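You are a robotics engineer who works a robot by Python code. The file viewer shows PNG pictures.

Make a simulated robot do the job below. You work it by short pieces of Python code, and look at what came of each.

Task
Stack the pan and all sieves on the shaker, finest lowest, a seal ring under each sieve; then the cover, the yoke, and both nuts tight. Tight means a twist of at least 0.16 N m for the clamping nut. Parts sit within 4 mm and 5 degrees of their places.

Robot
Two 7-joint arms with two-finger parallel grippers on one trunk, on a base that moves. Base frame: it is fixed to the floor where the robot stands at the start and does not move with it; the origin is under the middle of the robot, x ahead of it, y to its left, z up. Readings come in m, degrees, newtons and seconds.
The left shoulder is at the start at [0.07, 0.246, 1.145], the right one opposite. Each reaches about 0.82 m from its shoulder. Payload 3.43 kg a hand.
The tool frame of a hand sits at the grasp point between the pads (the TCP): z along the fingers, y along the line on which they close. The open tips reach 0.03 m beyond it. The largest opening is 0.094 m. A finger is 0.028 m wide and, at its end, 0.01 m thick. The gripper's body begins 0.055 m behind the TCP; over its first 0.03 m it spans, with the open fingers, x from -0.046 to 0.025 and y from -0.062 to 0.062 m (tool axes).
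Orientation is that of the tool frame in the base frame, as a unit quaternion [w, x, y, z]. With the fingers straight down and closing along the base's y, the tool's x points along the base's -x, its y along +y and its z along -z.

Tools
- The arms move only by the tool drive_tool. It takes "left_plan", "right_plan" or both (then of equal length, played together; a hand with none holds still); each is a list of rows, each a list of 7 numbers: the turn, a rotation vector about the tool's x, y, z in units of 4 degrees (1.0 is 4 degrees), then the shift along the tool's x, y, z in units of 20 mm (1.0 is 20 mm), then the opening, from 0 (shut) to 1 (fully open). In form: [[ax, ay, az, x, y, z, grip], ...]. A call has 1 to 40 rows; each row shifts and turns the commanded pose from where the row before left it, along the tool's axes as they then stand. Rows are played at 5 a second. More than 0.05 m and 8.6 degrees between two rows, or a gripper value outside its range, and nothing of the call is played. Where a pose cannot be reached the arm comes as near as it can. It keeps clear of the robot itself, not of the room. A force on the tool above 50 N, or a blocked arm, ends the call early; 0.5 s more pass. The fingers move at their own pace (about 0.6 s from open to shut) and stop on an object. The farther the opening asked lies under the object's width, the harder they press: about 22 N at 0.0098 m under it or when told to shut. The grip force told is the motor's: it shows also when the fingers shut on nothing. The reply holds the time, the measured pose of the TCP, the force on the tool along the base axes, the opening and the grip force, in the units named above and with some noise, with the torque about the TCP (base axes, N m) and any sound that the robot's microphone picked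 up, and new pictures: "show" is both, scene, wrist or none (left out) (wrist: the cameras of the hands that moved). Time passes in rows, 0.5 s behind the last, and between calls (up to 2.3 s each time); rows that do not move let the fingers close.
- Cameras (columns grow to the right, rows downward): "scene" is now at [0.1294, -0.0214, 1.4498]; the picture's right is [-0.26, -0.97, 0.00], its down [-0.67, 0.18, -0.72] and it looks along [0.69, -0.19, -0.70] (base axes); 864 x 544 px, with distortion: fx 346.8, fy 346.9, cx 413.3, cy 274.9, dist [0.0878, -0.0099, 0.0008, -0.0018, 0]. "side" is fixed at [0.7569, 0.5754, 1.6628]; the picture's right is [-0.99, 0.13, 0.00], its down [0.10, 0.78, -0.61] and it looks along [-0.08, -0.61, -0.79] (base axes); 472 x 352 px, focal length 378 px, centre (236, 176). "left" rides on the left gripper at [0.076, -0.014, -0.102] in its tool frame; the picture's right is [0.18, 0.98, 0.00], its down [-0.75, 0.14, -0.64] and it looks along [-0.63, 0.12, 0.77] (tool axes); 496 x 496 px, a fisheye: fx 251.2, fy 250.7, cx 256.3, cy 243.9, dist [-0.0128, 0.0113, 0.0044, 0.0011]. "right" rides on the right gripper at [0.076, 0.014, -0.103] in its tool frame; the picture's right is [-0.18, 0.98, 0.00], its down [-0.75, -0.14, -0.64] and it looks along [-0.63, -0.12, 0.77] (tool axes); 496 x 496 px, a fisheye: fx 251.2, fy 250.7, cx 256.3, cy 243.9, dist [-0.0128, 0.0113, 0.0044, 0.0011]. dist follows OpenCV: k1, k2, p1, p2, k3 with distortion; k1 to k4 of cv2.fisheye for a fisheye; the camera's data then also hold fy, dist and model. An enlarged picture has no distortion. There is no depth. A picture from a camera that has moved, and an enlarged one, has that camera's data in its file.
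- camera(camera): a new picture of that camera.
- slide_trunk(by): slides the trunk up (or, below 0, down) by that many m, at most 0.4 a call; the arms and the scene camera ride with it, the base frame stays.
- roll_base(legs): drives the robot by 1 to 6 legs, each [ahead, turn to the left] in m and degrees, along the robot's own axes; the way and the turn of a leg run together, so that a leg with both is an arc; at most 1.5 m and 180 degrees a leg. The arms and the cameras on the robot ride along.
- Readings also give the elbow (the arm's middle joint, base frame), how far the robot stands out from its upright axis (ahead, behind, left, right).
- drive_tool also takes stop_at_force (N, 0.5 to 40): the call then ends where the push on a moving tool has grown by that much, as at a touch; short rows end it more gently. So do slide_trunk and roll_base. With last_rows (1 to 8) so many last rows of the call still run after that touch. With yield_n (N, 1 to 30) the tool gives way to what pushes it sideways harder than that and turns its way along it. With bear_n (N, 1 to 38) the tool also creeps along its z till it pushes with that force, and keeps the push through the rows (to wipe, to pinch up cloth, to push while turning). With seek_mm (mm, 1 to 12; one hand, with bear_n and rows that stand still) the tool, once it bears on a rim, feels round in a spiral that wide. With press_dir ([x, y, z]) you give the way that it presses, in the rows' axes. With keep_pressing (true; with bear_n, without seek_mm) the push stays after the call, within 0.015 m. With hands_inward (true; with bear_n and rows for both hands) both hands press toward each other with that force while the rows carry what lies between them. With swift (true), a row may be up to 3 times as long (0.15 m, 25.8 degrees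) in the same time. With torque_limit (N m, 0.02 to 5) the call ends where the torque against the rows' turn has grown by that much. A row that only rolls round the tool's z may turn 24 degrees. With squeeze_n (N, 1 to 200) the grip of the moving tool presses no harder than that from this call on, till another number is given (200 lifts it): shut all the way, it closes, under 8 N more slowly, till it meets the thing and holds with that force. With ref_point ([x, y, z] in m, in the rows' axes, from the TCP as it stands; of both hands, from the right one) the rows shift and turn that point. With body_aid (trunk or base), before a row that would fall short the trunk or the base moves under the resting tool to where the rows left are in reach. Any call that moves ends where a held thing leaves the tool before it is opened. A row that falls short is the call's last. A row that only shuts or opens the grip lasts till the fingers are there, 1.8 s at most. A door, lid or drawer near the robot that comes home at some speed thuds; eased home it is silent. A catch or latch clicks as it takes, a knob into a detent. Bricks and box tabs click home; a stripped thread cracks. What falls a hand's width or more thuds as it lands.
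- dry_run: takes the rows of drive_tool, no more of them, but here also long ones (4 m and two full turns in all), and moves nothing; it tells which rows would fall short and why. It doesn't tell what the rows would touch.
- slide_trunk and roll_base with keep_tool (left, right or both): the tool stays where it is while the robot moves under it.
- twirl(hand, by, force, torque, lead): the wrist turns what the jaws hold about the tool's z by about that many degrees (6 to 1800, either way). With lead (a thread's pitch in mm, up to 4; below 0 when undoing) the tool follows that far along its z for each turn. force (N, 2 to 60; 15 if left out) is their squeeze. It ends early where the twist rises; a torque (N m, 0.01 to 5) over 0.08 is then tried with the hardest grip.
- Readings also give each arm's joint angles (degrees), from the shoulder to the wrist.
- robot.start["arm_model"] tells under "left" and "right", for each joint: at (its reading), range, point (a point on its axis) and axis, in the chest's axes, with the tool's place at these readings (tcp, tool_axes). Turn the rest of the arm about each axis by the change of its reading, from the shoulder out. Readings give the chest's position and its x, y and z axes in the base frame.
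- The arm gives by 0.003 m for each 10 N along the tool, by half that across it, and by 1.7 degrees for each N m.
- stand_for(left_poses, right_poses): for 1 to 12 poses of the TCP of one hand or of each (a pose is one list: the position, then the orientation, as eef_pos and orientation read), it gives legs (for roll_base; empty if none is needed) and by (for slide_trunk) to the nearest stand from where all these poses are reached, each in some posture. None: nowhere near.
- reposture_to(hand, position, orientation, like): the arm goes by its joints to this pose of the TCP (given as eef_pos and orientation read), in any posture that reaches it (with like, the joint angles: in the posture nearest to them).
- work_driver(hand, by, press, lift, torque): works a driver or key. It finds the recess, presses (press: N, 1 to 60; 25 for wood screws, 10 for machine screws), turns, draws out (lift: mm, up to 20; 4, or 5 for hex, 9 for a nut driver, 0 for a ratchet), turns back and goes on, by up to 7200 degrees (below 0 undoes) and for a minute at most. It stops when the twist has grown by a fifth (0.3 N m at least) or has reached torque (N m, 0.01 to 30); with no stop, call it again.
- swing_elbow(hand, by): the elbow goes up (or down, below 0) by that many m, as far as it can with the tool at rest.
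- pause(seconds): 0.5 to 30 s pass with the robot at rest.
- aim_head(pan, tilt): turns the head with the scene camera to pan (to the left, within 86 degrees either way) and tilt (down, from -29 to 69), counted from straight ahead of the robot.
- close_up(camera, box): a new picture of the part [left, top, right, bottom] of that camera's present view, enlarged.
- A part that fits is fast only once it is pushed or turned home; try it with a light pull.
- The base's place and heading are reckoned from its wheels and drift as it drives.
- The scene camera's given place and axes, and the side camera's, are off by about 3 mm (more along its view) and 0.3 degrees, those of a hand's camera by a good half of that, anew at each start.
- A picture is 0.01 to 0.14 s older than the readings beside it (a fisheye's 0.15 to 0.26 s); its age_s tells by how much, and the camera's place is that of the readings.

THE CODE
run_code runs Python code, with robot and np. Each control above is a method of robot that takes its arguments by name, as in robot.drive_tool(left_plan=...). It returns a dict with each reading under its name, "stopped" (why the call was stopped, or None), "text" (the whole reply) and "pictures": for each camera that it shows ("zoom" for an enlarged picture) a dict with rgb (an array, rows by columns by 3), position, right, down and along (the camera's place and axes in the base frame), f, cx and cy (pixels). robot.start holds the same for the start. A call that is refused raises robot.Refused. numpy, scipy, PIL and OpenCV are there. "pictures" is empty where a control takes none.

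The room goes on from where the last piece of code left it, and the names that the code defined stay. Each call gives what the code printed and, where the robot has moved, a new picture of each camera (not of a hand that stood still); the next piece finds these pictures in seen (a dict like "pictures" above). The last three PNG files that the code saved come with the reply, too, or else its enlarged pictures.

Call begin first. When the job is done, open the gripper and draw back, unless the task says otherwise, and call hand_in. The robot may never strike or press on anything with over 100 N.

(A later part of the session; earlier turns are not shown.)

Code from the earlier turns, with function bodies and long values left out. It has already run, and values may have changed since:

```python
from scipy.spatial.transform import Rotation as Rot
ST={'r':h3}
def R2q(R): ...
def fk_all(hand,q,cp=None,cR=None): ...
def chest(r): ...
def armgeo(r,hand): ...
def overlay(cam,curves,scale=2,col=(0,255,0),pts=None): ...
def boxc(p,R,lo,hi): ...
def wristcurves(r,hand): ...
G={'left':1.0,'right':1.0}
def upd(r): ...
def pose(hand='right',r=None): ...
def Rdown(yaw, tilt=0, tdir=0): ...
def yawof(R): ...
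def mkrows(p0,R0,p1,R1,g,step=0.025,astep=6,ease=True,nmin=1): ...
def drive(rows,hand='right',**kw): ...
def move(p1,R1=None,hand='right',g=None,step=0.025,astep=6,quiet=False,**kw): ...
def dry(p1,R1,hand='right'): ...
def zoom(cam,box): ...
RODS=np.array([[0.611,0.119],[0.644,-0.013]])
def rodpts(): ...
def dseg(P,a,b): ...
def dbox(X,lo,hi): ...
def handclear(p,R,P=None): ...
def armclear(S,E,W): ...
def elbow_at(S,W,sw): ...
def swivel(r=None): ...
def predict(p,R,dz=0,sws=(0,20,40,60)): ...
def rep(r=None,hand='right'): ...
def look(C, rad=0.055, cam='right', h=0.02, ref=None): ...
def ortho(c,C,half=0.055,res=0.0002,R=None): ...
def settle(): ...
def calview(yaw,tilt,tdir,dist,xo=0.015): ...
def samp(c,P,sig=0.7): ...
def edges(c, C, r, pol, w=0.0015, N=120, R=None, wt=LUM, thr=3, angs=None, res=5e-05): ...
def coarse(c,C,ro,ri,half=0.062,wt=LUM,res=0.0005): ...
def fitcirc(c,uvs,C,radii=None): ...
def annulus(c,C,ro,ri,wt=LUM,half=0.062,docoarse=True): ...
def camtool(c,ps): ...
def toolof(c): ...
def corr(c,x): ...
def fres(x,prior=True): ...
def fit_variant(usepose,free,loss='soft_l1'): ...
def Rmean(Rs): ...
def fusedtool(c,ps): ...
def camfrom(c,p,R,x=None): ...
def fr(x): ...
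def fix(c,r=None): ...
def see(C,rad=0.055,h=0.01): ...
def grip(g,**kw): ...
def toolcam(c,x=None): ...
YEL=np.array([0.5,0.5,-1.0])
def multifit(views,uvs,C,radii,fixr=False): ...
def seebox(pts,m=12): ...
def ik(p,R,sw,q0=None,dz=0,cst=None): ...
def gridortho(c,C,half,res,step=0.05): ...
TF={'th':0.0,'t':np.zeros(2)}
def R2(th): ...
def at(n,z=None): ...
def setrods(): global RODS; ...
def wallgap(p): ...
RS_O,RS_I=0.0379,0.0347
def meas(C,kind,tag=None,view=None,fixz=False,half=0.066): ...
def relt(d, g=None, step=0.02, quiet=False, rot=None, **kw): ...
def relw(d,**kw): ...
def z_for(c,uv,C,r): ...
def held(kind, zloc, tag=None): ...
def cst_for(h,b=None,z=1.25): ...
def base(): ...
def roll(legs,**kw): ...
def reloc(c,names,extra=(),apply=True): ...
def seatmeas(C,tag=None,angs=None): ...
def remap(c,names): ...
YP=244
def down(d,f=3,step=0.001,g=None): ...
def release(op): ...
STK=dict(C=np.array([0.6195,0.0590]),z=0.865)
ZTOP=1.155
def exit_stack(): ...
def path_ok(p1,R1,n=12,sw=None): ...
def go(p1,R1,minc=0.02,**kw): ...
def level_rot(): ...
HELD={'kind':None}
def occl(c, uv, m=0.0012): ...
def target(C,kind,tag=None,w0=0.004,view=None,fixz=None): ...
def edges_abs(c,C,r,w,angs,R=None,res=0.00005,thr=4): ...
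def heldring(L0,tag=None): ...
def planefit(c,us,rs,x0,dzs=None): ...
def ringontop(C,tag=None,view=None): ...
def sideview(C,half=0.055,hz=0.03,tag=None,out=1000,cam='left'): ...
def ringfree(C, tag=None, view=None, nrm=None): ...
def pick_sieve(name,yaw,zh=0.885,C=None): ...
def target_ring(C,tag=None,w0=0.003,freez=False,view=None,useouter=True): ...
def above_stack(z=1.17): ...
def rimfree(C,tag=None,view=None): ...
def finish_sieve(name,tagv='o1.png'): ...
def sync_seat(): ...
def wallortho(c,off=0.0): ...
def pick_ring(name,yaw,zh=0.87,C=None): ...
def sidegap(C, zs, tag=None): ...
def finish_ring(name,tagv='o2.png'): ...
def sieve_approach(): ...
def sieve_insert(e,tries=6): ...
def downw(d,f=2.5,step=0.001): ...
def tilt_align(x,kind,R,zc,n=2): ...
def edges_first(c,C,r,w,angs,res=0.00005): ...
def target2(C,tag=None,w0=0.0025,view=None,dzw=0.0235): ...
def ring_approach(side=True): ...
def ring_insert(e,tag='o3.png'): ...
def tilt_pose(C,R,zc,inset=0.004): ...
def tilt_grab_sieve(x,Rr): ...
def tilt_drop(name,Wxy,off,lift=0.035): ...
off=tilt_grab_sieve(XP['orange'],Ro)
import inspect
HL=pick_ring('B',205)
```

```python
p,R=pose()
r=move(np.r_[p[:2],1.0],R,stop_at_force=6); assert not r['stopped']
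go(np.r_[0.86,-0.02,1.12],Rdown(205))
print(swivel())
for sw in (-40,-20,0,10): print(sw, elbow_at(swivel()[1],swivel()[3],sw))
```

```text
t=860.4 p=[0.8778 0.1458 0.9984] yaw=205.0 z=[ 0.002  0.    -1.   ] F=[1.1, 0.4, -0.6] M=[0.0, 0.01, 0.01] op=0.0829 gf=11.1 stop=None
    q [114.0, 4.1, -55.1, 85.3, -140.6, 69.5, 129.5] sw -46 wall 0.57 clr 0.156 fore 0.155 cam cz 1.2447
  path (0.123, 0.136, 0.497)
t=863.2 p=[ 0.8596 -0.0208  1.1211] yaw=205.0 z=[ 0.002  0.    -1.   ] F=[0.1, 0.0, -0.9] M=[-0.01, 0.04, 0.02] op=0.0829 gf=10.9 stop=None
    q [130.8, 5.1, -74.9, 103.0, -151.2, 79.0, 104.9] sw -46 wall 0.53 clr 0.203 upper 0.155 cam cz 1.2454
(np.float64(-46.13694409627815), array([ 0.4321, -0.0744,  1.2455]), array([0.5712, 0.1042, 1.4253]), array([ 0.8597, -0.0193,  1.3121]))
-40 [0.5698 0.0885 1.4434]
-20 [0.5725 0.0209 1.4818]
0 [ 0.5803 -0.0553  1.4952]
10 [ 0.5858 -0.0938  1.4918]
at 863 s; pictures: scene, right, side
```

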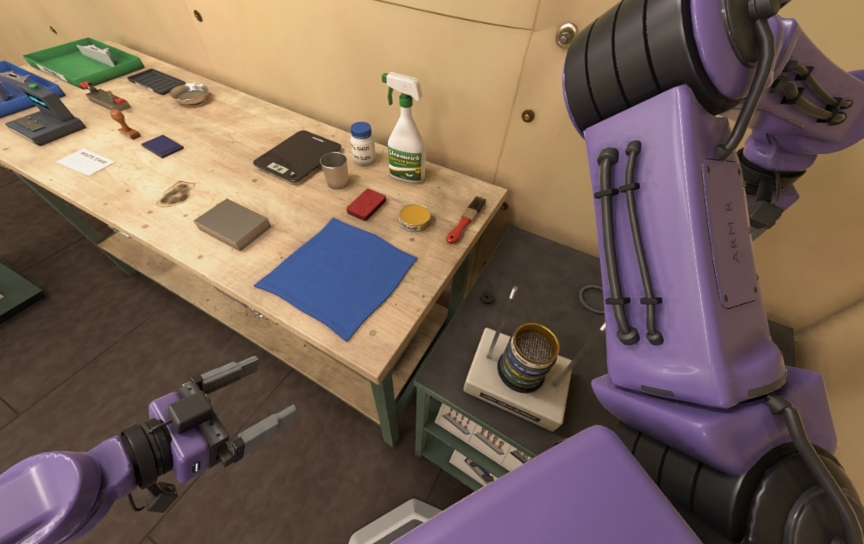

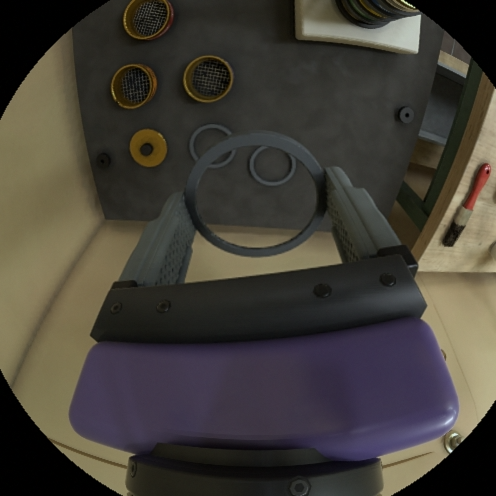

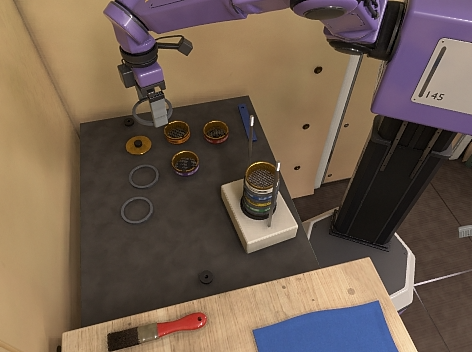

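```python
fl=fix(robot.camera(camera='right')['pictures']['right']); reloc(fl,['purple','orange','red'],apply=False)
roll([[0,-33]],keep_tool='right')
fl=fix(robot.camera(camera='right')['pictures']['right']); reloc(fl,['purple','orange','red'])
print(at('seat'),RODS, ZTOP, STK)
```

```text
reloc [ 1.9798  0.0034 -0.0063] {'purple': [0.9, 2.8], 'orange': [0.3, -0.0], 'red': [-1.8, -1.4]}
t=868.2 p=[ 0.8606 -0.0358  1.1227] yaw=203.4 z=[-0.004  0.001 -1.   ] F=[-0.1, 0.2, -0.9] M=[0.02, -0.01, 0.0] op=0.0829 gf=10.9 stop=None
    q [122.2, -19.1, -56.5, 82.8, -150.4, 89.8, 117.4] sw -53 wall 0.45 clr 0.204 fore 0.161 cam cz 1.2448
    TEXT: ['cut short: leg 1']
    base [0.1779, -0.0403, 37.5] [0.602, 0.272, 0.59, 0.468]
  reloc [ 1.0045  0.0046 -0.0012] {'purple': [0.7, 2.6], 'orange': [0.4, -0.2], 'red': [-1.5, -1.0]}
[0.6264 0.073 ] [[0.609  0.1379]
 [0.6453 0.0081]] 1.155 {'C': array([0.6248, 0.0692]), 'z': 0.9688}
at 868 s; pictures: scene, right, left, side
```

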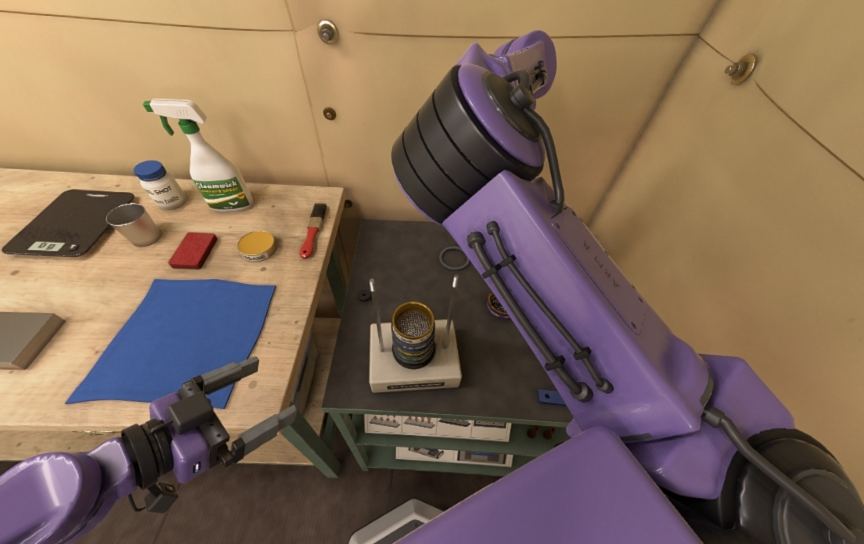

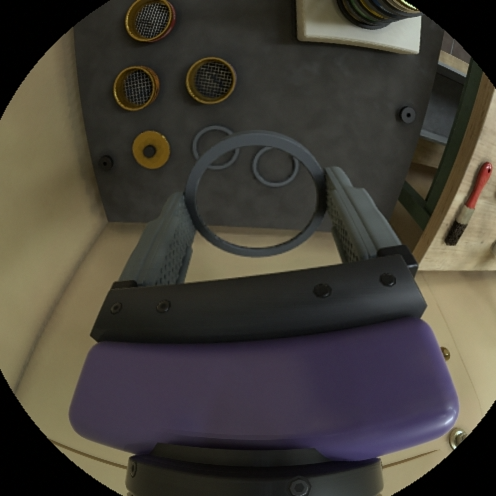

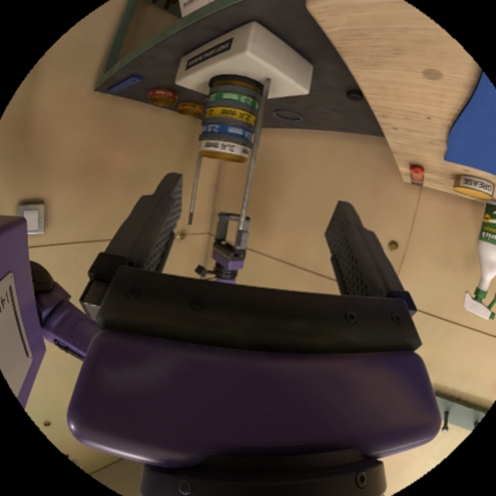

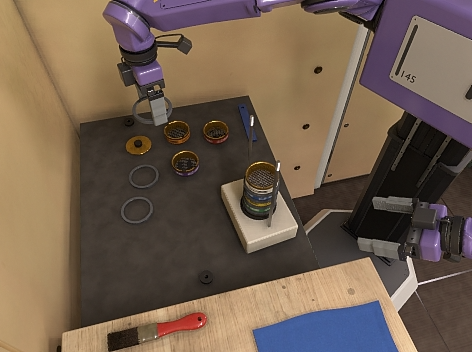

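```python
r=upd(robot.swing_elbow(hand='right',by=0.12)); rep(r)
print(robot.start['arm_model']['right'])
```

```text
t=869.4 p=[ 0.8606 -0.0356  1.1225] yaw=203.5 z=[-0.007  0.003 -1.   ] F=[0.2, -0.2, -0.5] M=[0.0, 0.03, 0.02] op=0.0829 gf=11.2 stop=None
    q [130.6, -12.2, -43.4, 82.9, -160.9, 80.7, 127.2] sw -39 wall 0.42 clr 0.22 fore 0.159 cam cz 1.2451
    TEXT: ['right hand out of reach, approached as far as the arm can: row 1']
{'at': [162.82, 28.96, 29.47, 125.28, -20.22, -69.86, 66.21], 'range': [[-66.0, 170.0], [-23.0, 147.0], [-147.0, 147.0], [2.0, 144.0], [-164.0, 164.0], [-164.0, 164.0], [-172.0, 172.0]], 'point': [[0.0698, -0.1771, 0.0001], [0.0698, -0.2463, 0.0001], [0.0923, -0.2883, 0.0727], [0.1714, -0.3737, 0.2413], [0.256, -0.3105, 0.2067], [0.3895, -0.167, 0.0914], [0.3896, -0.1669, 0.0364]], 'axis': [[0.0, -1.0, 0.0], [0.9554, 0.0, -0.2952], [0.2583, -0.4842, 0.836], [-0.3456, 0.7618, 0.548], [0.5872, 0.631, -0.5069], [0.7936, -0.3472, -0.4997], [0.0012, 0.0012, -1.0]], 'slides': [False, False, False, False, False, False, False], 'tcp': [0.3897, -0.1667, -0.0986], 'tool_axes': [[-1.0, -0.0018, -0.0012], [-0.0018, 1.0, 0.0012], [0.0012, 0.0012, -1.0]]}
at 869 s; pictures: scene, side
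```

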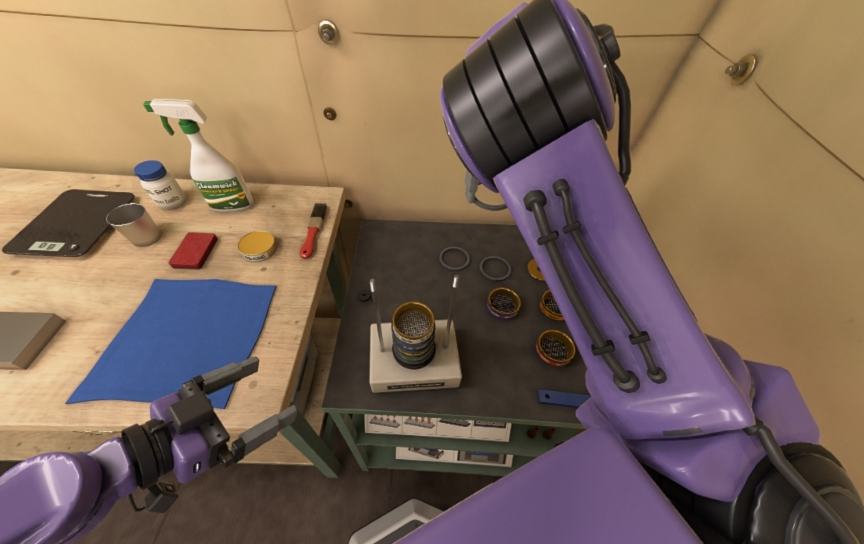

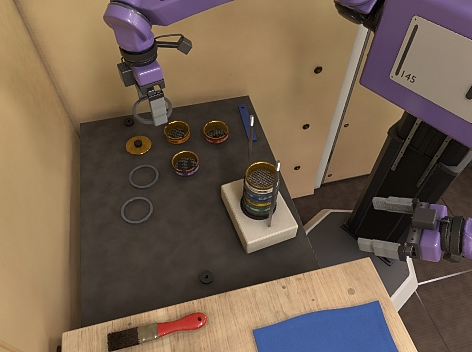

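```python
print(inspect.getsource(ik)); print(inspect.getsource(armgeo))
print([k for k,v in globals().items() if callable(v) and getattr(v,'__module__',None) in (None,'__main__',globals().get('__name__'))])
print(dry(np.r_[at('seat'),1.16],Rdown(YP+TF['th'])))
```

```text
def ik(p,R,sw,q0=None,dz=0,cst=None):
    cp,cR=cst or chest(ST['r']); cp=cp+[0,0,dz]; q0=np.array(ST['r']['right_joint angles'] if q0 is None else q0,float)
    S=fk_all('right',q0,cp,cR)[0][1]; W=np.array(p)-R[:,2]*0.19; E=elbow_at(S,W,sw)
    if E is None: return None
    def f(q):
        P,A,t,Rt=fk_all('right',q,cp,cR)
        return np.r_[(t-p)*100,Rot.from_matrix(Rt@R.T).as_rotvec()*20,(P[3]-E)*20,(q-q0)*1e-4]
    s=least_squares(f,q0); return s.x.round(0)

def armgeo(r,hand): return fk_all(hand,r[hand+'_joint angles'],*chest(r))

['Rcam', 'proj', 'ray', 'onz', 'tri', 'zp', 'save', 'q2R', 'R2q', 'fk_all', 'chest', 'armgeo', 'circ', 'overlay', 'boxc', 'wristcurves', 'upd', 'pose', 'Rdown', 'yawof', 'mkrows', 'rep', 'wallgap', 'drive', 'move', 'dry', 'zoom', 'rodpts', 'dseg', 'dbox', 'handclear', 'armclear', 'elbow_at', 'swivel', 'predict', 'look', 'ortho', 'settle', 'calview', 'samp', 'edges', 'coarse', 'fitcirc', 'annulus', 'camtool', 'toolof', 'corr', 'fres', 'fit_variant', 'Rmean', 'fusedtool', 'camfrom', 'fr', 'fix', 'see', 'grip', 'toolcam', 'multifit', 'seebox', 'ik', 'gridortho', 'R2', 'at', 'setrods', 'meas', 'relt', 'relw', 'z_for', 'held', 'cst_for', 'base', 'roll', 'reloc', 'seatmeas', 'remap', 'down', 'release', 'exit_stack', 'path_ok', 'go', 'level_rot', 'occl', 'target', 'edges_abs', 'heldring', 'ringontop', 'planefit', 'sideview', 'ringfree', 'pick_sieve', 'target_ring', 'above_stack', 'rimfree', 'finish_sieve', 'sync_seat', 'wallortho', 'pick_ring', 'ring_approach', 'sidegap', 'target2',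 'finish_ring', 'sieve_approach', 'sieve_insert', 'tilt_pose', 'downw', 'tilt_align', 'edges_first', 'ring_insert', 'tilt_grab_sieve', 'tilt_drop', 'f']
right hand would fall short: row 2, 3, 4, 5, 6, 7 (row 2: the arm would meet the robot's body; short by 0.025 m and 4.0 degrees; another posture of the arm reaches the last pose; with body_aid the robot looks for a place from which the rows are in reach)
at 869 s; pictures: scene, side
```

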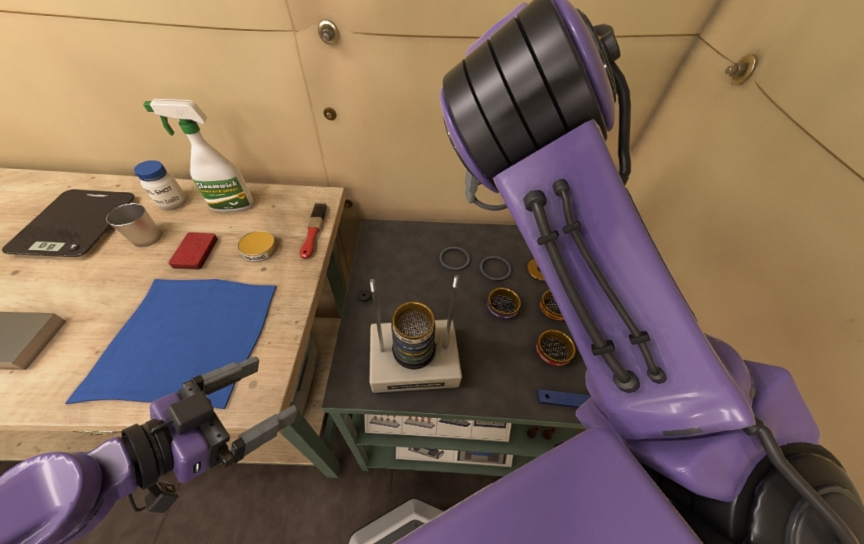

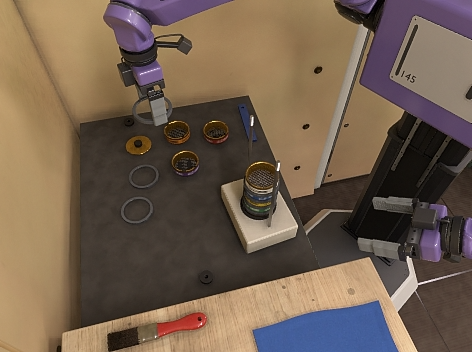

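```python
q=np.array(ST['r']['right_joint angles']); p,R=pose()
qf=q.copy(); qf[4]+=180; qf[5]*=-1; qf[6]-=180
Pp=np.r_[at('seat'),1.16]; Y=Rdown(YP+TF['th'])
for sw in (-40,-20,0,10,20):
    print(sw,'here',ik(p,R,sw,q),ik(p,R,sw,qf)); print('   stack',ik(Pp,Y,sw,q),ik(Pp,Y,sw,qf))
cp,cR=chest(ST['r'])
def sweep(q0,q1,n=11):
    for s in np.linspace(0,1,n):
        P,A,t,Rt=fk_all('right',q0+(q1-q0)*s,cp,cR); print(round(s,1),'tcp',t.round(3),'z',Rt[:,2].round(2),'cam',(t+Rt@[0.107,0.015,-0.1]).round(3),'E',P[3].round(3))
q1=ik(p,R,0,qf); sweep(q,q1)
```

```text
-40 here [ 130.  -13.  -44.   83. -160.   82.  126.] [130. -13. -44.  83.  67. -82.  -7.]
   stack [ 172.  -38.   -7.  118. -159.   77.  107.] [172. -38.  -7. 118.  65. -77. -30.]
-20 here [ 139.   -2.  -29.   83. -178.   73.  140.] [139.  -2. -29.  83.  43. -73.   1.]
   stack [ 173.  -20.    2.  118. -175.   66.  126.] [173. -20.   2. 118.  41. -66. -18.]
0 here [ 144.   12.  -15.   83. -199.   70.  155.] [144.  12. -15.  83.  20. -70.  14.]
   stack [ 171.   -2.   10.  118. -197.   62.  146.] [171.  -2.  10. 118.  17. -62.  -0.]
10 here [ 146.   18.   -9.   83. -211.   71.  162.] [146.  18.  -9.  83.   9. -71.  21.]
   stack [ 169.    7.   15.  118. -209.   63.  155.] [169.   7.  15. 118.   5. -63.  10.]
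20 here [ 146.   25.   -2.   83. -223.   73.  168.] [146.  25.  -2.  83.  -2. -73.  29.]
   stack [ 166.   16.   19.  118. -221.   66.  164.] [166.  16.  19. 118.  -5. -66.  20.]
0.0 tcp [ 0.861 -0.035  1.121] z [-0.  0. -1.] cam [ 0.758 -0.064  1.221] E [ 0.544 -0.02   1.416]
0.1 tcp [0.903 0.002 1.125] z [ 0.21  0.22 -0.95] cam [ 0.788 -0.062  1.19 ] E [ 0.548 -0.03   1.421]
0.2 tcp [0.946 0.026 1.145] z [ 0.43  0.36 -0.83] cam [ 0.824 -0.053  1.169] E [ 0.553 -0.041  1.427]
0.3 tcp [0.985 0.029 1.172] z [ 0.63  0.38 -0.68] cam [ 0.859 -0.045  1.16 ] E [ 0.557 -0.052  1.431]
0.4 tcp [1.015 0.012 1.194] z [ 0.78  0.3  -0.55] cam [ 0.885 -0.047  1.159] E [ 0.56  -0.063  1.436]
0.5 tcp [ 1.029 -0.019  1.204] z [ 0.86  0.13 -0.5 ] cam [ 0.894 -0.058  1.161] E [ 0.564 -0.074  1.44 ]
0.6 tcp [ 1.026 -0.053  1.196] z [ 0.84 -0.05 -0.54] cam [ 0.883 -0.069  1.161] E [ 0.567 -0.086  1.444]
0.7 tcp [ 1.003 -0.078  1.173] z [ 0.72 -0.18 -0.67] cam [ 0.856 -0.076  1.163] E [ 0.569 -0.097  1.448]
0.8 tcp [ 0.964 -0.083  1.146] z [ 0.52 -0.22 -0.82] cam [ 0.82  -0.073  1.173] E [ 0.571 -0.109  1.451]
0.9 tcp [ 0.914 -0.067  1.125] z [ 0.27 -0.14 -0.95] cam [ 0.784 -0.067  1.193] E [ 0.573 -0.121  1.454]
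1.0 tcp [ 0.86  -0.034  1.121] z [-0.01  0.02 -1.  ] cam [ 0.757 -0.064  1.222] E [ 0.575 -0.133  1.456]
at 869 s; pictures: none, as the robot has not moved
```

```python
P1=np.array([0.75,-0.14,1.16])
go(P1,Rdown(205))
q=np.array(ST['r']['right_joint angles']); p,R=pose(); cp,cR=chest(ST['r'])
qf=q.copy(); qf[4]+=180; qf[5]*=-1; qf[6]-=180
q1=ik(p,R,0,qf); print(q,q1); sweep(q,q1)
```

```text
path (0.116, 0.208, 0.383)
t=871.7 p=[ 0.7494 -0.1397  1.1596] yaw=205.0 z=[ 0.002 -0.002 -1.   ] F=[0.0, 0.4, -0.3] M=[-0.02, -0.02, -0.02] op=0.0829 gf=11.1 stop=None
    q [152.9, -18.2, -45.4, 115.6, -163.9, 72.3, 114.5] sw -33 wall 0.41 clr 0.257 fore 0.118 fing cz 1.245
[ 152.9  -18.2  -45.4  115.6 -163.9   72.3  114.5] [171.   5. -28. 116.  17. -63.   1.]
0.0 tcp [ 0.751 -0.14   1.159] z [ 0. -0. -1.] cam [ 0.647 -0.171  1.258] E [ 0.458 -0.049  1.486]
0.1 tcp [ 0.797 -0.114  1.165] z [ 0.25  0.15 -0.96] cam [ 0.679 -0.172  1.23 ] E [ 0.46  -0.061  1.493]
0.2 tcp [ 0.841 -0.101  1.184] z [ 0.47  0.23 -0.85] cam [ 0.714 -0.169  1.212] E [ 0.461 -0.074  1.499]
0.3 tcp [ 0.877 -0.106  1.207] z [ 0.66  0.21 -0.72] cam [ 0.744 -0.17   1.206] E [ 0.462 -0.087  1.504]
0.4 tcp [ 0.9   -0.126  1.226] z [ 0.78  0.1  -0.62] cam [ 0.763 -0.177  1.207] E [ 0.463 -0.1    1.509]
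0.5 tcp [ 0.906 -0.155  1.234] z [ 0.82 -0.05 -0.58] cam [ 0.765 -0.187  1.21 ] E [ 0.464 -0.113  1.513]
0.6 tcp [ 0.897 -0.182  1.227] z [ 0.77 -0.2  -0.61] cam [ 0.751 -0.195  1.212] E [ 0.464 -0.127  1.517]
0.7 tcp [ 0.871 -0.199  1.209] z [ 0.64 -0.29 -0.71] cam [ 0.724 -0.195  1.216] E [ 0.464 -0.141  1.52 ]
0.8 tcp [ 0.835 -0.197  1.185] z [ 0.45 -0.29 -0.85] cam [ 0.694 -0.188  1.226] E [ 0.464 -0.154  1.522]
0.9 tcp [ 0.792 -0.175  1.166] z [ 0.23 -0.19 -0.96] cam [ 0.665 -0.177  1.241] E [ 0.464 -0.168  1.524]
1.0 tcp [ 0.747 -0.137  1.161] z [-0.  0. -1.] cam [ 0.644 -0.169  1.261] E [ 0.464 -0.182  1.525]
at 872 s; pictures: scene, right, side
```

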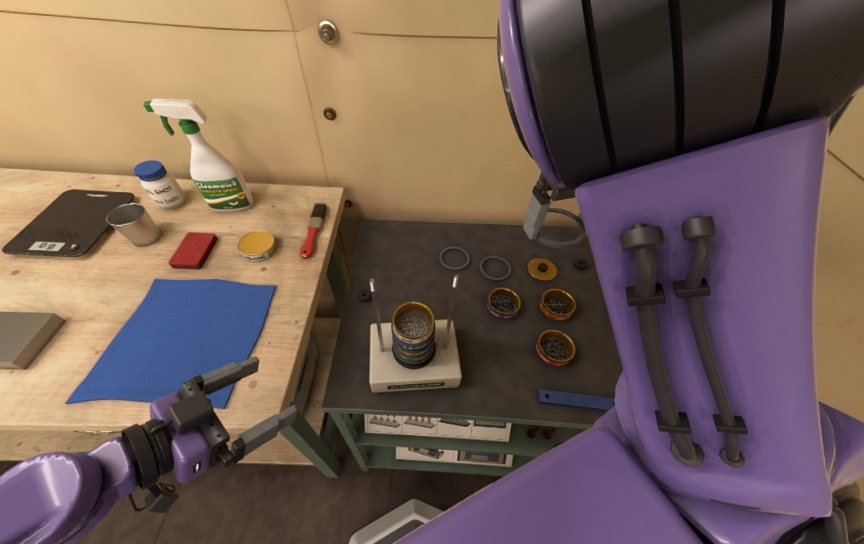

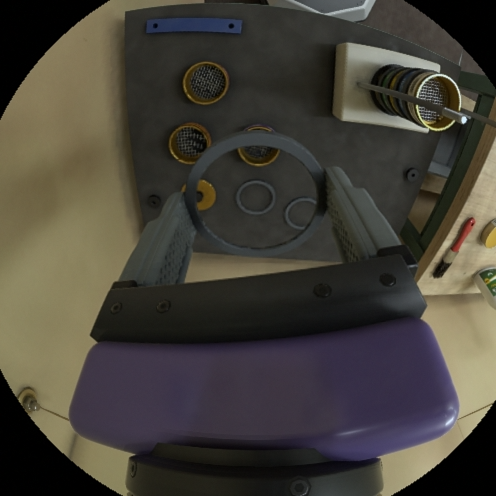

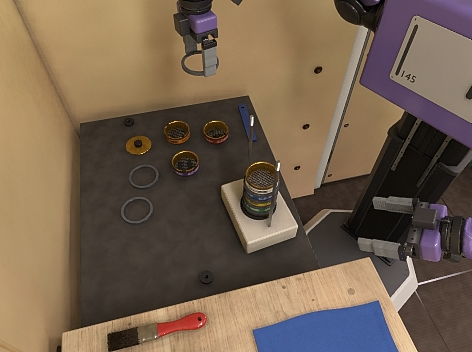

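```python
P2=np.array([0.78,-0.12,1.155]); R2_=Rdown(215)
q1=ik(P2,R2_,0,qf); print(q1)
r=upd(robot.reposture_to(hand='right',position=[float(a) for a in P2],orientation=[float(a) for a in R2q(R2_)],like=[float(a) for a in q1])); rep(r)
HL,nrm,c=held('ring',0.0245,'o1.png'); HELD.update(kind='ring',loc=HL)
```

```text
[165.   8. -26. 108.  17. -64.  -7.]
Traceback (most recent call last):
  File "code102", line 3, in <module>
    r=upd(robot.reposture_to(hand='right',position=[float(a) for a in P2],orientation=[float(a) for a in R2q(R2_)],like=[float(a) for a in q1])); rep(r)
          ~~~~~~~~~~~~~~~~~~^^^^^^^^^^^^^^^^^^^^^^^^^^^^^^^^^^^^^^^^^^^^^^^^^^^^^^^^^^^^^^^^^^^^^^^^^^^^^^^^^^^^^^^^^^^^^^^^^^^^^^^^^^^^^^^^^^^
Refused: it found no way there; nothing moved
at 872 s; pictures: scene, side
```

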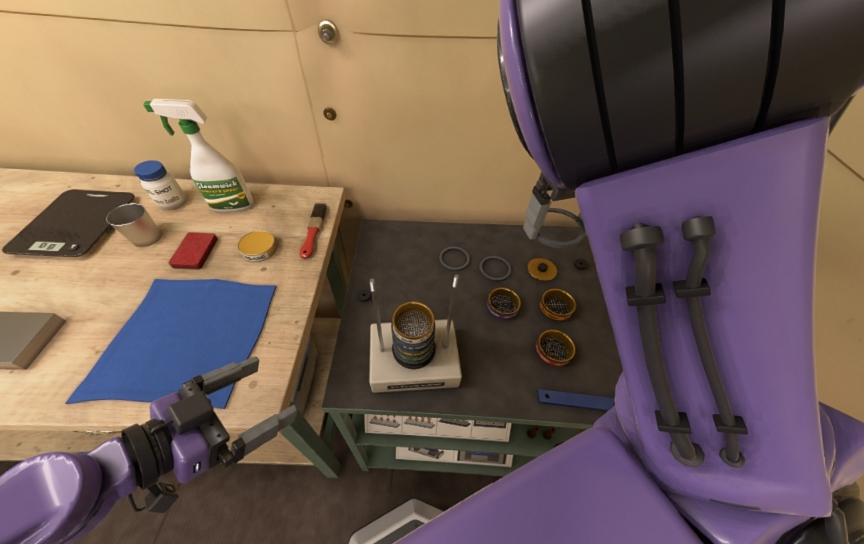

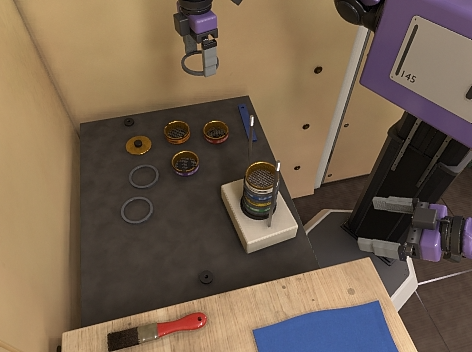

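```python
def rp(q):
    cp,cR=chest(ST['r']); P,A,t,Rt=fk_all('right',q,cp,cR)
    r=upd(robot.reposture_to(hand='right',position=[float(a) for a in t],orientation=[float(a) for a in R2q(Rt)],like=[float(a) for a in q])); rep(r); return r
q=np.array(ST['r']['right_joint angles'])
for s in (0.3,0.75,1.0):
    qq=q+(q1-q)*s; print(qq.round(0)); rp(qq)
HL,nrm,c=held('ring',0.0245,'o1.png'); HELD.update(kind='ring',loc=HL)
```

```text
[ 157.  -10.  -40.  113. -110.   31.   78.]
Traceback (most recent call last):
  File "code103", line 6, in <module>
    qq=q+(q1-q)*s; print(qq.round(0)); rp(qq)
                                       ~~^^^^
  File "code103", line 3, in rp
    r=upd(robot.reposture_to(hand='right',position=[float(a) for a in t],orientation=[float(a) for a in R2q(Rt)],like=[float(a) for a in q])); rep(r); return r
          ~~~~~~~~~~~~~~~~~~^^^^^^^^^^^^^^^^^^^^^^^^^^^^^^^^^^^^^^^^^^^^^^^^^^^^^^^^^^^^^^^^^^^^^^^^^^^^^^^^^^^^^^^^^^^^^^^^^^^^^^^^^^^^^^^^
Refused: it found no way there; nothing moved
at 872 s; pictures: scene, side
```

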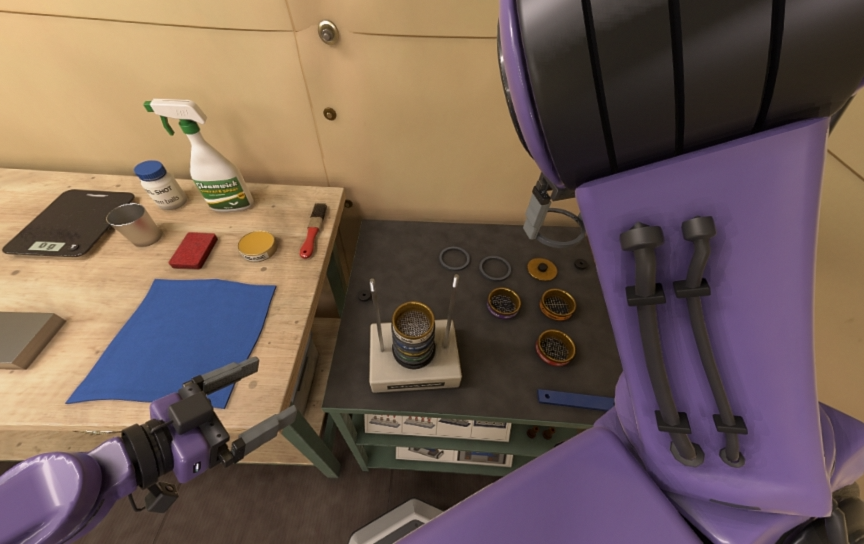

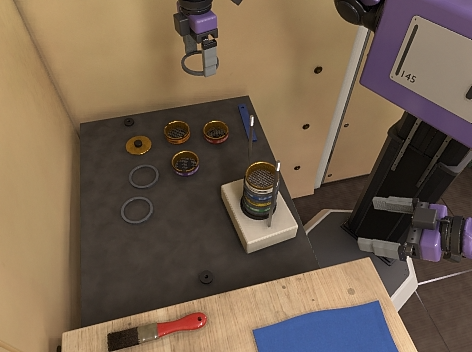

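```python
def jrows(q0,q1,n):
    cp,cR=chest(ST['r']); rows=[]; pp,RR=fk_all('right',q0,cp,cR)[2:]
    for s in np.linspace(0,1,n+1)[1:]:
        t,Rt=fk_all('right',q0+(q1-q0)*s,cp,cR)[2:]
        rows.append([float(a) for a in np.r_[np.degrees(Rot.from_matrix(RR.T@Rt).as_rotvec())/4,RR.T@(t-pp)/0.02,G['right']]]); pp,RR=t,Rt
    return rows
q=np.array(ST['r']['right_joint angles'])
qa=np.array([150,5,-35,105,-110,35,80.])
sweep(q,qa,5)
rows=jrows(q,qa,14); print(robot.dry_run(right_plan=rows)['text'])
r=drive(rows); rep(r)
```

```text
0.0 tcp [ 0.751 -0.14   1.159] z [ 0. -0. -1.] cam [ 0.647 -0.171  1.258] E [ 0.458 -0.049  1.486]
0.2 tcp [ 0.793 -0.113  1.146] z [ 0.14  0.16 -0.98] cam [ 0.681 -0.17   1.223] E [ 0.48  -0.067  1.489]
0.5 tcp [ 0.835 -0.092  1.141] z [ 0.28  0.29 -0.92] cam [ 0.716 -0.164  1.192] E [ 0.501 -0.087  1.489]
0.8 tcp [ 0.875 -0.082  1.14 ] z [ 0.42  0.36 -0.83] cam [ 0.751 -0.157  1.165] E [ 0.521 -0.107  1.486]
1.0 tcp [ 0.912 -0.083  1.139] z [ 0.54  0.37 -0.75] cam [ 0.782 -0.152  1.144] E [ 0.54  -0.128  1.482]
every row is in reach
t=875.1 p=[ 0.9114 -0.0833  1.139 ] yaw=213.3 z=[ 0.542  0.375 -0.752] F=[-0.4, -0.7, -0.7] M=[0.02, 0.0, -0.05] op=0.0829 gf=10.9 stop=None
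    q [152.6, 8.7, -32.4, 105.0, -114.4, 30.7, 83.5] sw -7 wall 0.29 clr 0.243 fore 0.193 cam cz 1.2444
at 875 s; pictures: scene, right, side
```

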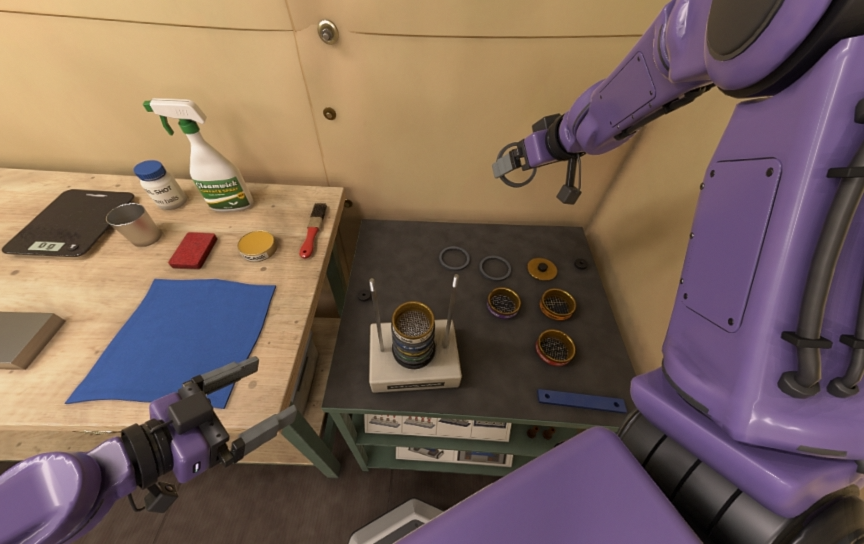

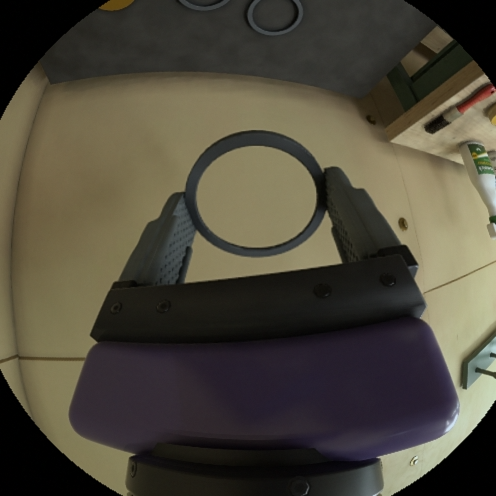

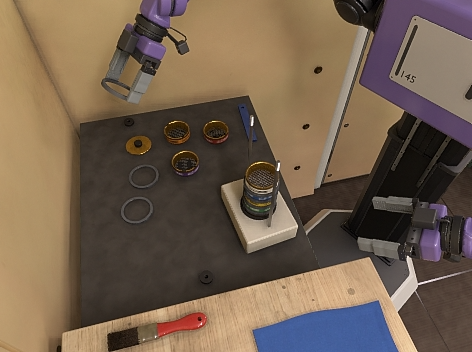

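```python
q=np.array(ST['r']['right_joint angles']); print(q1); sweep(q,q1,6)
rp(q1)
HL,nrm,c=held('ring',0.0245,'o1.png'); HELD.update(kind='ring',loc=HL)
```

```text
[165.   8. -26. 108.  17. -64.  -7.]
0.0 tcp [ 0.912 -0.083  1.14 ] z [ 0.54  0.38 -0.75] cam [ 0.782 -0.152  1.144] E [ 0.541 -0.149  1.486]
0.2 tcp [ 0.944 -0.113  1.171] z [ 0.74  0.18 -0.65] cam [ 0.806 -0.162  1.155] E [ 0.532 -0.154  1.492]
0.4 tcp [ 0.941 -0.152  1.181] z [ 0.75 -0.06 -0.66] cam [ 0.796 -0.179  1.172] E [ 0.523 -0.159  1.498]
0.6 tcp [ 0.905 -0.176  1.172] z [ 0.58 -0.22 -0.78] cam [ 0.76  -0.186  1.194] E [ 0.514 -0.165  1.504]
0.8 tcp [ 0.847 -0.166  1.157] z [ 0.31 -0.19 -0.93] cam [ 0.717 -0.18   1.223] E [ 0.505 -0.17   1.509]
1.0 tcp [ 0.783 -0.123  1.156] z [ 0.01  0.   -1.  ] cam [ 0.686 -0.172  1.255] E [ 0.495 -0.176  1.514]
Traceback (most recent call last):
  File "code105", line 2, in <module>
    rp(q1)
    ~~^^^^
  File "code103", line 3, in rp
    r=upd(robot.reposture_to(hand='right',position=[float(a) for a in t],orientation=[float(a) for a in R2q(Rt)],like=[float(a) for a in q])); rep(r); return r
          ~~~~~~~~~~~~~~~~~~^^^^^^^^^^^^^^^^^^^^^^^^^^^^^^^^^^^^^^^^^^^^^^^^^^^^^^^^^^^^^^^^^^^^^^^^^^^^^^^^^^^^^^^^^^^^^^^^^^^^^^^^^^^^^^^^
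Refused: it found no way there; nothing moved
at 875 s; pictures: scene, side
```

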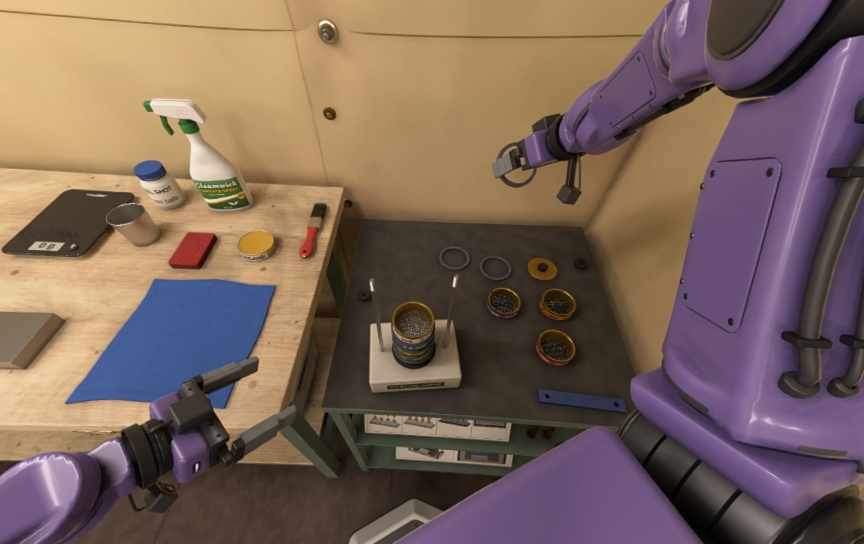

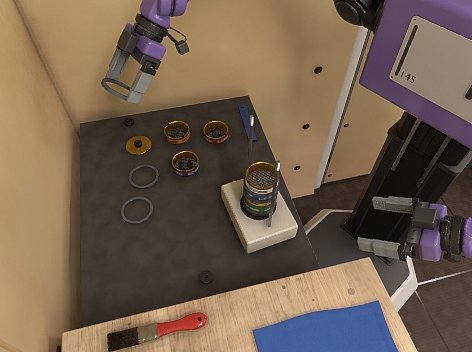

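```python
q=np.array(ST['r']['right_joint angles'])
qb=q.copy(); qb[4]=-90; qb[5]=12; qb[6]=62; qb[3]=110; qb[0]+=3
sweep(q,qb,3)
r=drive(jrows(q,qb,8)); rep(r)
q=np.array(ST['r']['right_joint angles'])
qc=q.copy(); qc[5]=-22
sweep(q,qc,3)
r=drive(jrows(q,qc,8)); rep(r)
```

```text
0.0 tcp [ 0.912 -0.083  1.14 ] z [ 0.54  0.38 -0.75] cam [ 0.782 -0.152  1.144] E [ 0.541 -0.149  1.486]
0.5 tcp [ 0.92  -0.103  1.144] z [ 0.64  0.28 -0.72] cam [ 0.787 -0.166  1.141] E [ 0.536 -0.152  1.49 ]
1.0 tcp [ 0.92  -0.129  1.144] z [ 0.69  0.16 -0.71] cam [ 0.784 -0.184  1.14 ] E [ 0.531 -0.156  1.493]
t=877.3 p=[ 0.92   -0.1282  1.1441] yaw=220.4 z=[ 0.69   0.157 -0.707] F=[0.0, 0.3, -0.5] M=[-0.05, 0.01, -0.01] op=0.0829 gf=11.3 stop=None
    q [160.4, 16.9, -28.0, 109.9, -100.3, 2.1, 70.3] sw 5 wall 0.24 clr 0.241 fore 0.211 body cz 1.2447
0.0 tcp [ 0.921 -0.13   1.144] z [ 0.69  0.16 -0.71] cam [ 0.784 -0.184  1.14 ] E [ 0.535 -0.201  1.494]
0.5 tcp [ 0.927 -0.163  1.148] z [ 0.73 -0.02 -0.69] cam [ 0.788 -0.211  1.147] E [ 0.535 -0.201  1.494]
1.0 tcp [ 0.932 -0.196  1.158] z [ 0.75 -0.19 -0.63] cam [ 0.79  -0.235  1.16 ] E [ 0.535 -0.201  1.494]
t=879.5 p=[ 0.9316 -0.1966  1.1594] yaw=228.5 z=[ 0.755 -0.192 -0.627] F=[-0.5, 0.4, 0.2] M=[0.02, 0.02, 0.03] op=0.0829 gf=11.1 stop=None
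    q [159.0, 13.9, -29.4, 110.2, -102.1, -18.9, 73.0] sw 1 wall 0.26 clr 0.24 fore 0.232 wrist cz 1.2447
at 880 s; pictures: scene, right, side
```

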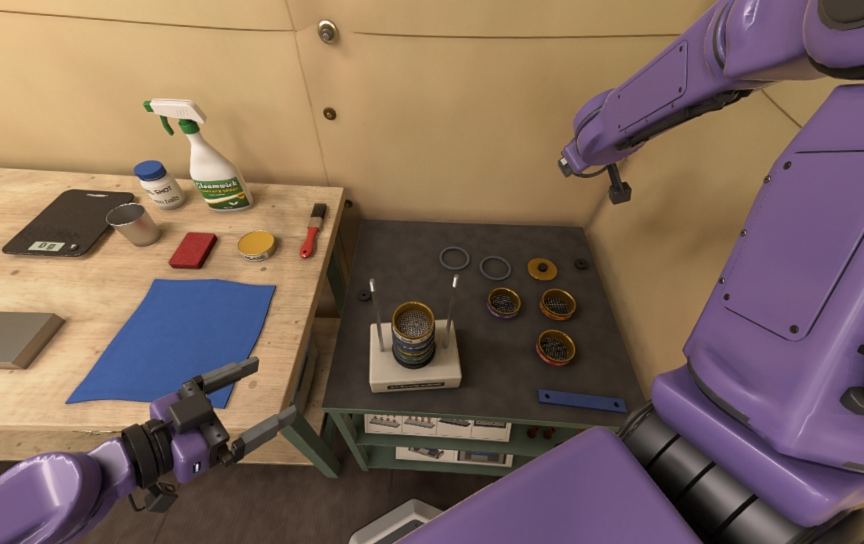

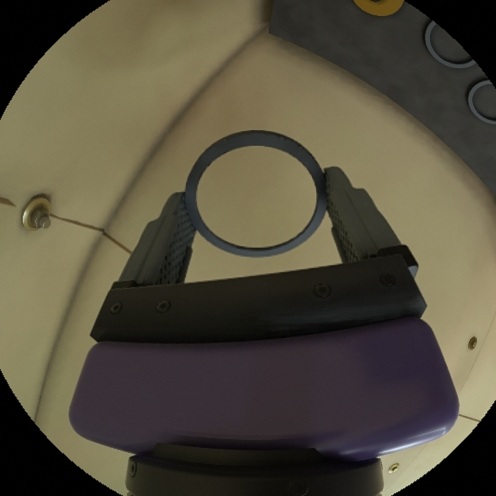

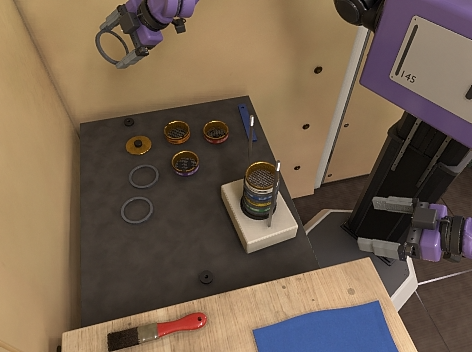

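```python
q=np.array(ST['r']['right_joint angles']); sweep(q,q1,6)
r=drive(jrows(q,q1,20)); rep(r)
go(np.r_[0.80,-0.06,1.14],Rdown(215))
roll([[0,-4.5]],keep_tool='right')
fl=fix(robot.camera(camera='right')['pictures']['right']); reloc(fl,['orange','red'],apply=False)
HL,nrm,c=held('ring',0.0245,'o1.png'); HELD.update(kind='ring',loc=HL)
```

```text
0.0 tcp [ 0.931 -0.195  1.159] z [ 0.75 -0.19 -0.63] cam [ 0.79  -0.235  1.161] E [ 0.533 -0.186  1.495]
0.2 tcp [ 0.918 -0.213  1.168] z [ 0.68 -0.32 -0.66] cam [ 0.772 -0.233  1.179] E [ 0.525 -0.184  1.499]
0.4 tcp [ 0.89  -0.219  1.165] z [ 0.54 -0.4  -0.74] cam [ 0.747 -0.224  1.197] E [ 0.518 -0.182  1.503]
0.6 tcp [ 0.854 -0.207  1.157] z [ 0.36 -0.37 -0.86] cam [ 0.72  -0.209  1.217] E [ 0.511 -0.18   1.507]
0.8 tcp [ 0.817 -0.174  1.151] z [ 0.17 -0.23 -0.96] cam [ 0.699 -0.19   1.238] E [ 0.503 -0.178  1.51 ]
1.0 tcp [ 0.783 -0.123  1.156] z [ 0.01  0.   -1.  ] cam [ 0.686 -0.172  1.255] E [ 0.495 -0.176  1.514]
t=884.1 p=[ 0.7833 -0.122   1.1556] yaw=214.9 z=[ 0.013 -0.    -1.   ] F=[-0.2, 0.4, 0.1] M=[0.04, -0.01, -0.01] op=0.0829 gf=10.9 stop=None
    q [169.8, 19.4, -19.6, 107.8, 0.5, -65.9, 6.7] sw 15 wall 0.21 clr 0.272 fore 0.126 fing cz 1.2458
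  path (0.107, 0.241, 0.169)
t=885.6 p=[ 0.7995 -0.0606  1.1402] yaw=214.9 z=[-0.004  0.005 -1.   ] F=[0.5, 0.7, 0.1] M=[0.0, 0.01, -0.01] op=0.0829 gf=11.3 stop=None
    q [159.5, 17.2, -11.6, 100.6, 4.3, -65.9, 10.9] sw 12 wall 0.25 clr 0.243 fore 0.107 fing cz 1.2458
t=887.3 p=[ 0.7994 -0.0604  1.1404] yaw=214.9 z=[-0.008  0.006 -1.   ] F=[-0.1, 0.3, -1.1] M=[-0.03, 0.0, 0.03] op=0.0829 gf=11.2 stop=None
    q [154.6, 14.9, -5.6, 95.7, 6.4, -68.2, 11.6] sw 11 wall 0.25 clr 0.243 fore 0.107 fing cz 1.2458
    base [0.1785, -0.0419, 33.0] [0.562, 0.272, 0.59, 0.41]
  reloc [0.948  0.0048 0.0026] {'orange': [1.0, -0.1], 'red': [-1.0, 0.1]}
  held ring: level fit [-0.22  0.47 25.25] e=0.206 n=183; free fit [-0.31  0.6  25.26] lean x,y [-0.12  0.72] e=0.190
at 887 s; pictures: scene, right, left, side, o1.png
```

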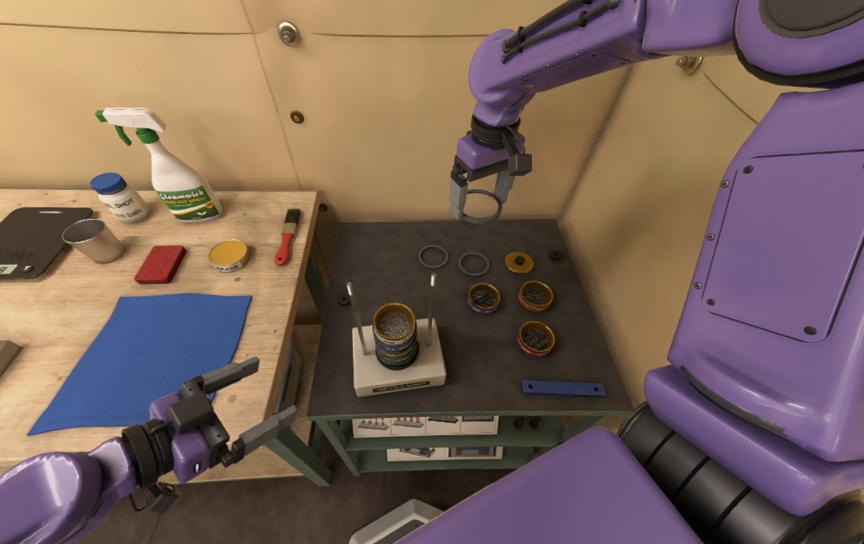

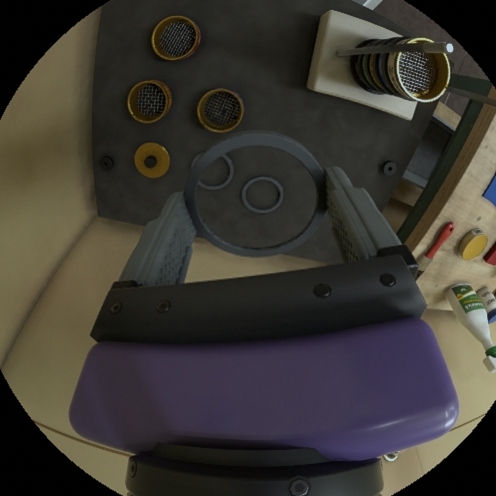

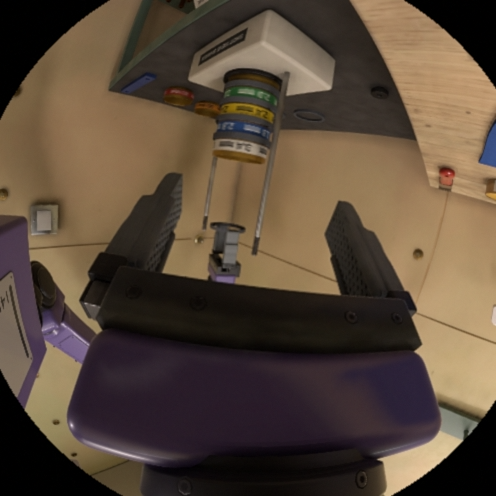

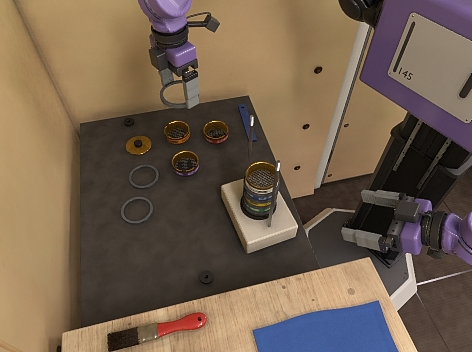

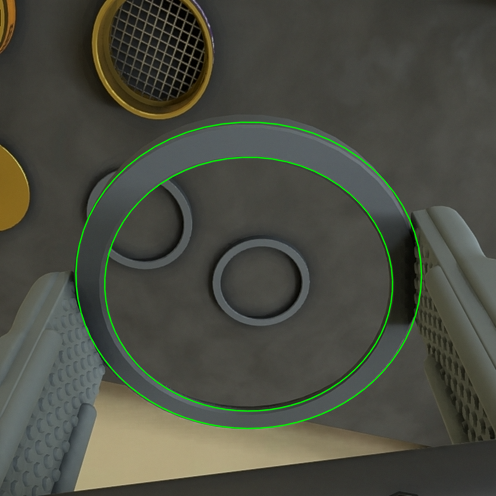

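```python
def stackfix(z=None,apply=True):
    z=STK['z'] if z is None else z
    fl=fix(robot.camera(camera='right')['pictures']['right'])
    C=coarse(fl,np.r_[at('seat'),z],RS_O,RS_I,half=RS_O+0.025,wt=YEL); print('stack',C,'pred',at('seat'))
    return fl,C
fl,C=stackfix()
reloc(fl,['purple','orange','red'],extra=[('seat',C)])
STK['C']=np.array(C[:2]); sync_seat()
x,e=ring_approach()
```

```text
stack [0.6249 0.0705 0.9688] pred [0.6264 0.073 ]
  reloc [ 1.4223  0.0029 -0.0065] {'purple': [0.6, 1.1], 'orange': [1.1, -2.2], 'red': [-1.0, -3.6], 'seat': [-0.7, 1.7]}
  path (0.107, 0.24, 0.209)
  path (0.039, 0.222, 0.206)
t=890.8 p=[0.6235 0.0707 1.1614] yaw=245.3 z=[ 0.002 -0.006 -1.   ] F=[-0.1, -0.5, -0.3] M=[0.0, 0.0, -0.04] op=0.0829 gf=11.3 stop=None
    q [166.5, 3.9, 18.7, 113.8, 7.6, -64.6, 8.2] sw 9 wall 0.29 clr 0.233 fore 0.047 fing cz 1.2458
  target sieve: C=[0.6251 0.0708 0.9739] e=0.048 n=190 in=190 tool=[ -2.11  -0.05 188.27]
t=897.3 p=[0.6278 0.0711 1.0274] yaw=245.5 z=[-0.002  0.003 -1.   ] F=[1.0, -0.2, -1.0] M=[0.03, 0.02, -0.01] op=0.0829 gf=10.8 stop=None
    q [149.2, -1.4, 15.7, 116.4, -1.9, -39.4, 1.8] sw 7 wall 0.34 clr 0.116 fore 0.02 box cz 1.2458
  ring: [0.6276 0.0715 1.0016] lean [0.08 0.01] e=0.056 n=108,67 tool=[-0.45  0.02 25.23]
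  target2: C=[0.6255 0.0708 0.9688] tool=[ 1.09  1.57 58.08] [(172, -0.0, 0.05), (70, -0.08, 0.09)]
  target2: C=[0.6255 0.0706 0.97  ] tool=[ 0.6   0.45 51.35] [(170, 0.01, 0.05), (70, -0.05, 0.06)]
  target2: C=[0.6253 0.0716 0.9694] tool=[-1.63  0.64 43.56] [(152, -0.0, 0.05), (70, -0.01, 0.04)]
  target2: C=[0.6256 0.071  0.969 ] tool=[-0.92  1.25 39.66] [(124, 0.01, 0.05), (70, -0.01, 0.03)]
err [-0.4665  1.2309 14.4331]
  target2: C=[0.6252 0.0711 0.9699] tool=[ 0.31 -0.16 39.37] [(127, 0.0, 0.05), (70, 0.0, 0.05)]
err [ 0.7609 -0.1823 14.1411]
  target2: C=[0.6265 0.0708 0.9695] tool=[-0.1  -0.97 39.25] [(123, 0.0, 0.05), (70, -0.01, 0.05)]
err [ 0.357  -0.9908 14.0212]
  target2: C=[0.6257 0.0711 0.9694] tool=[-1.63  0.09 38.22] [(67, 0.0, 0.05), (66, -0.01, 0.04)]
err [-1.1751  0.075  12.9885]
at 906 s; pictures: scene, right, side, o1.png, o2.png
```

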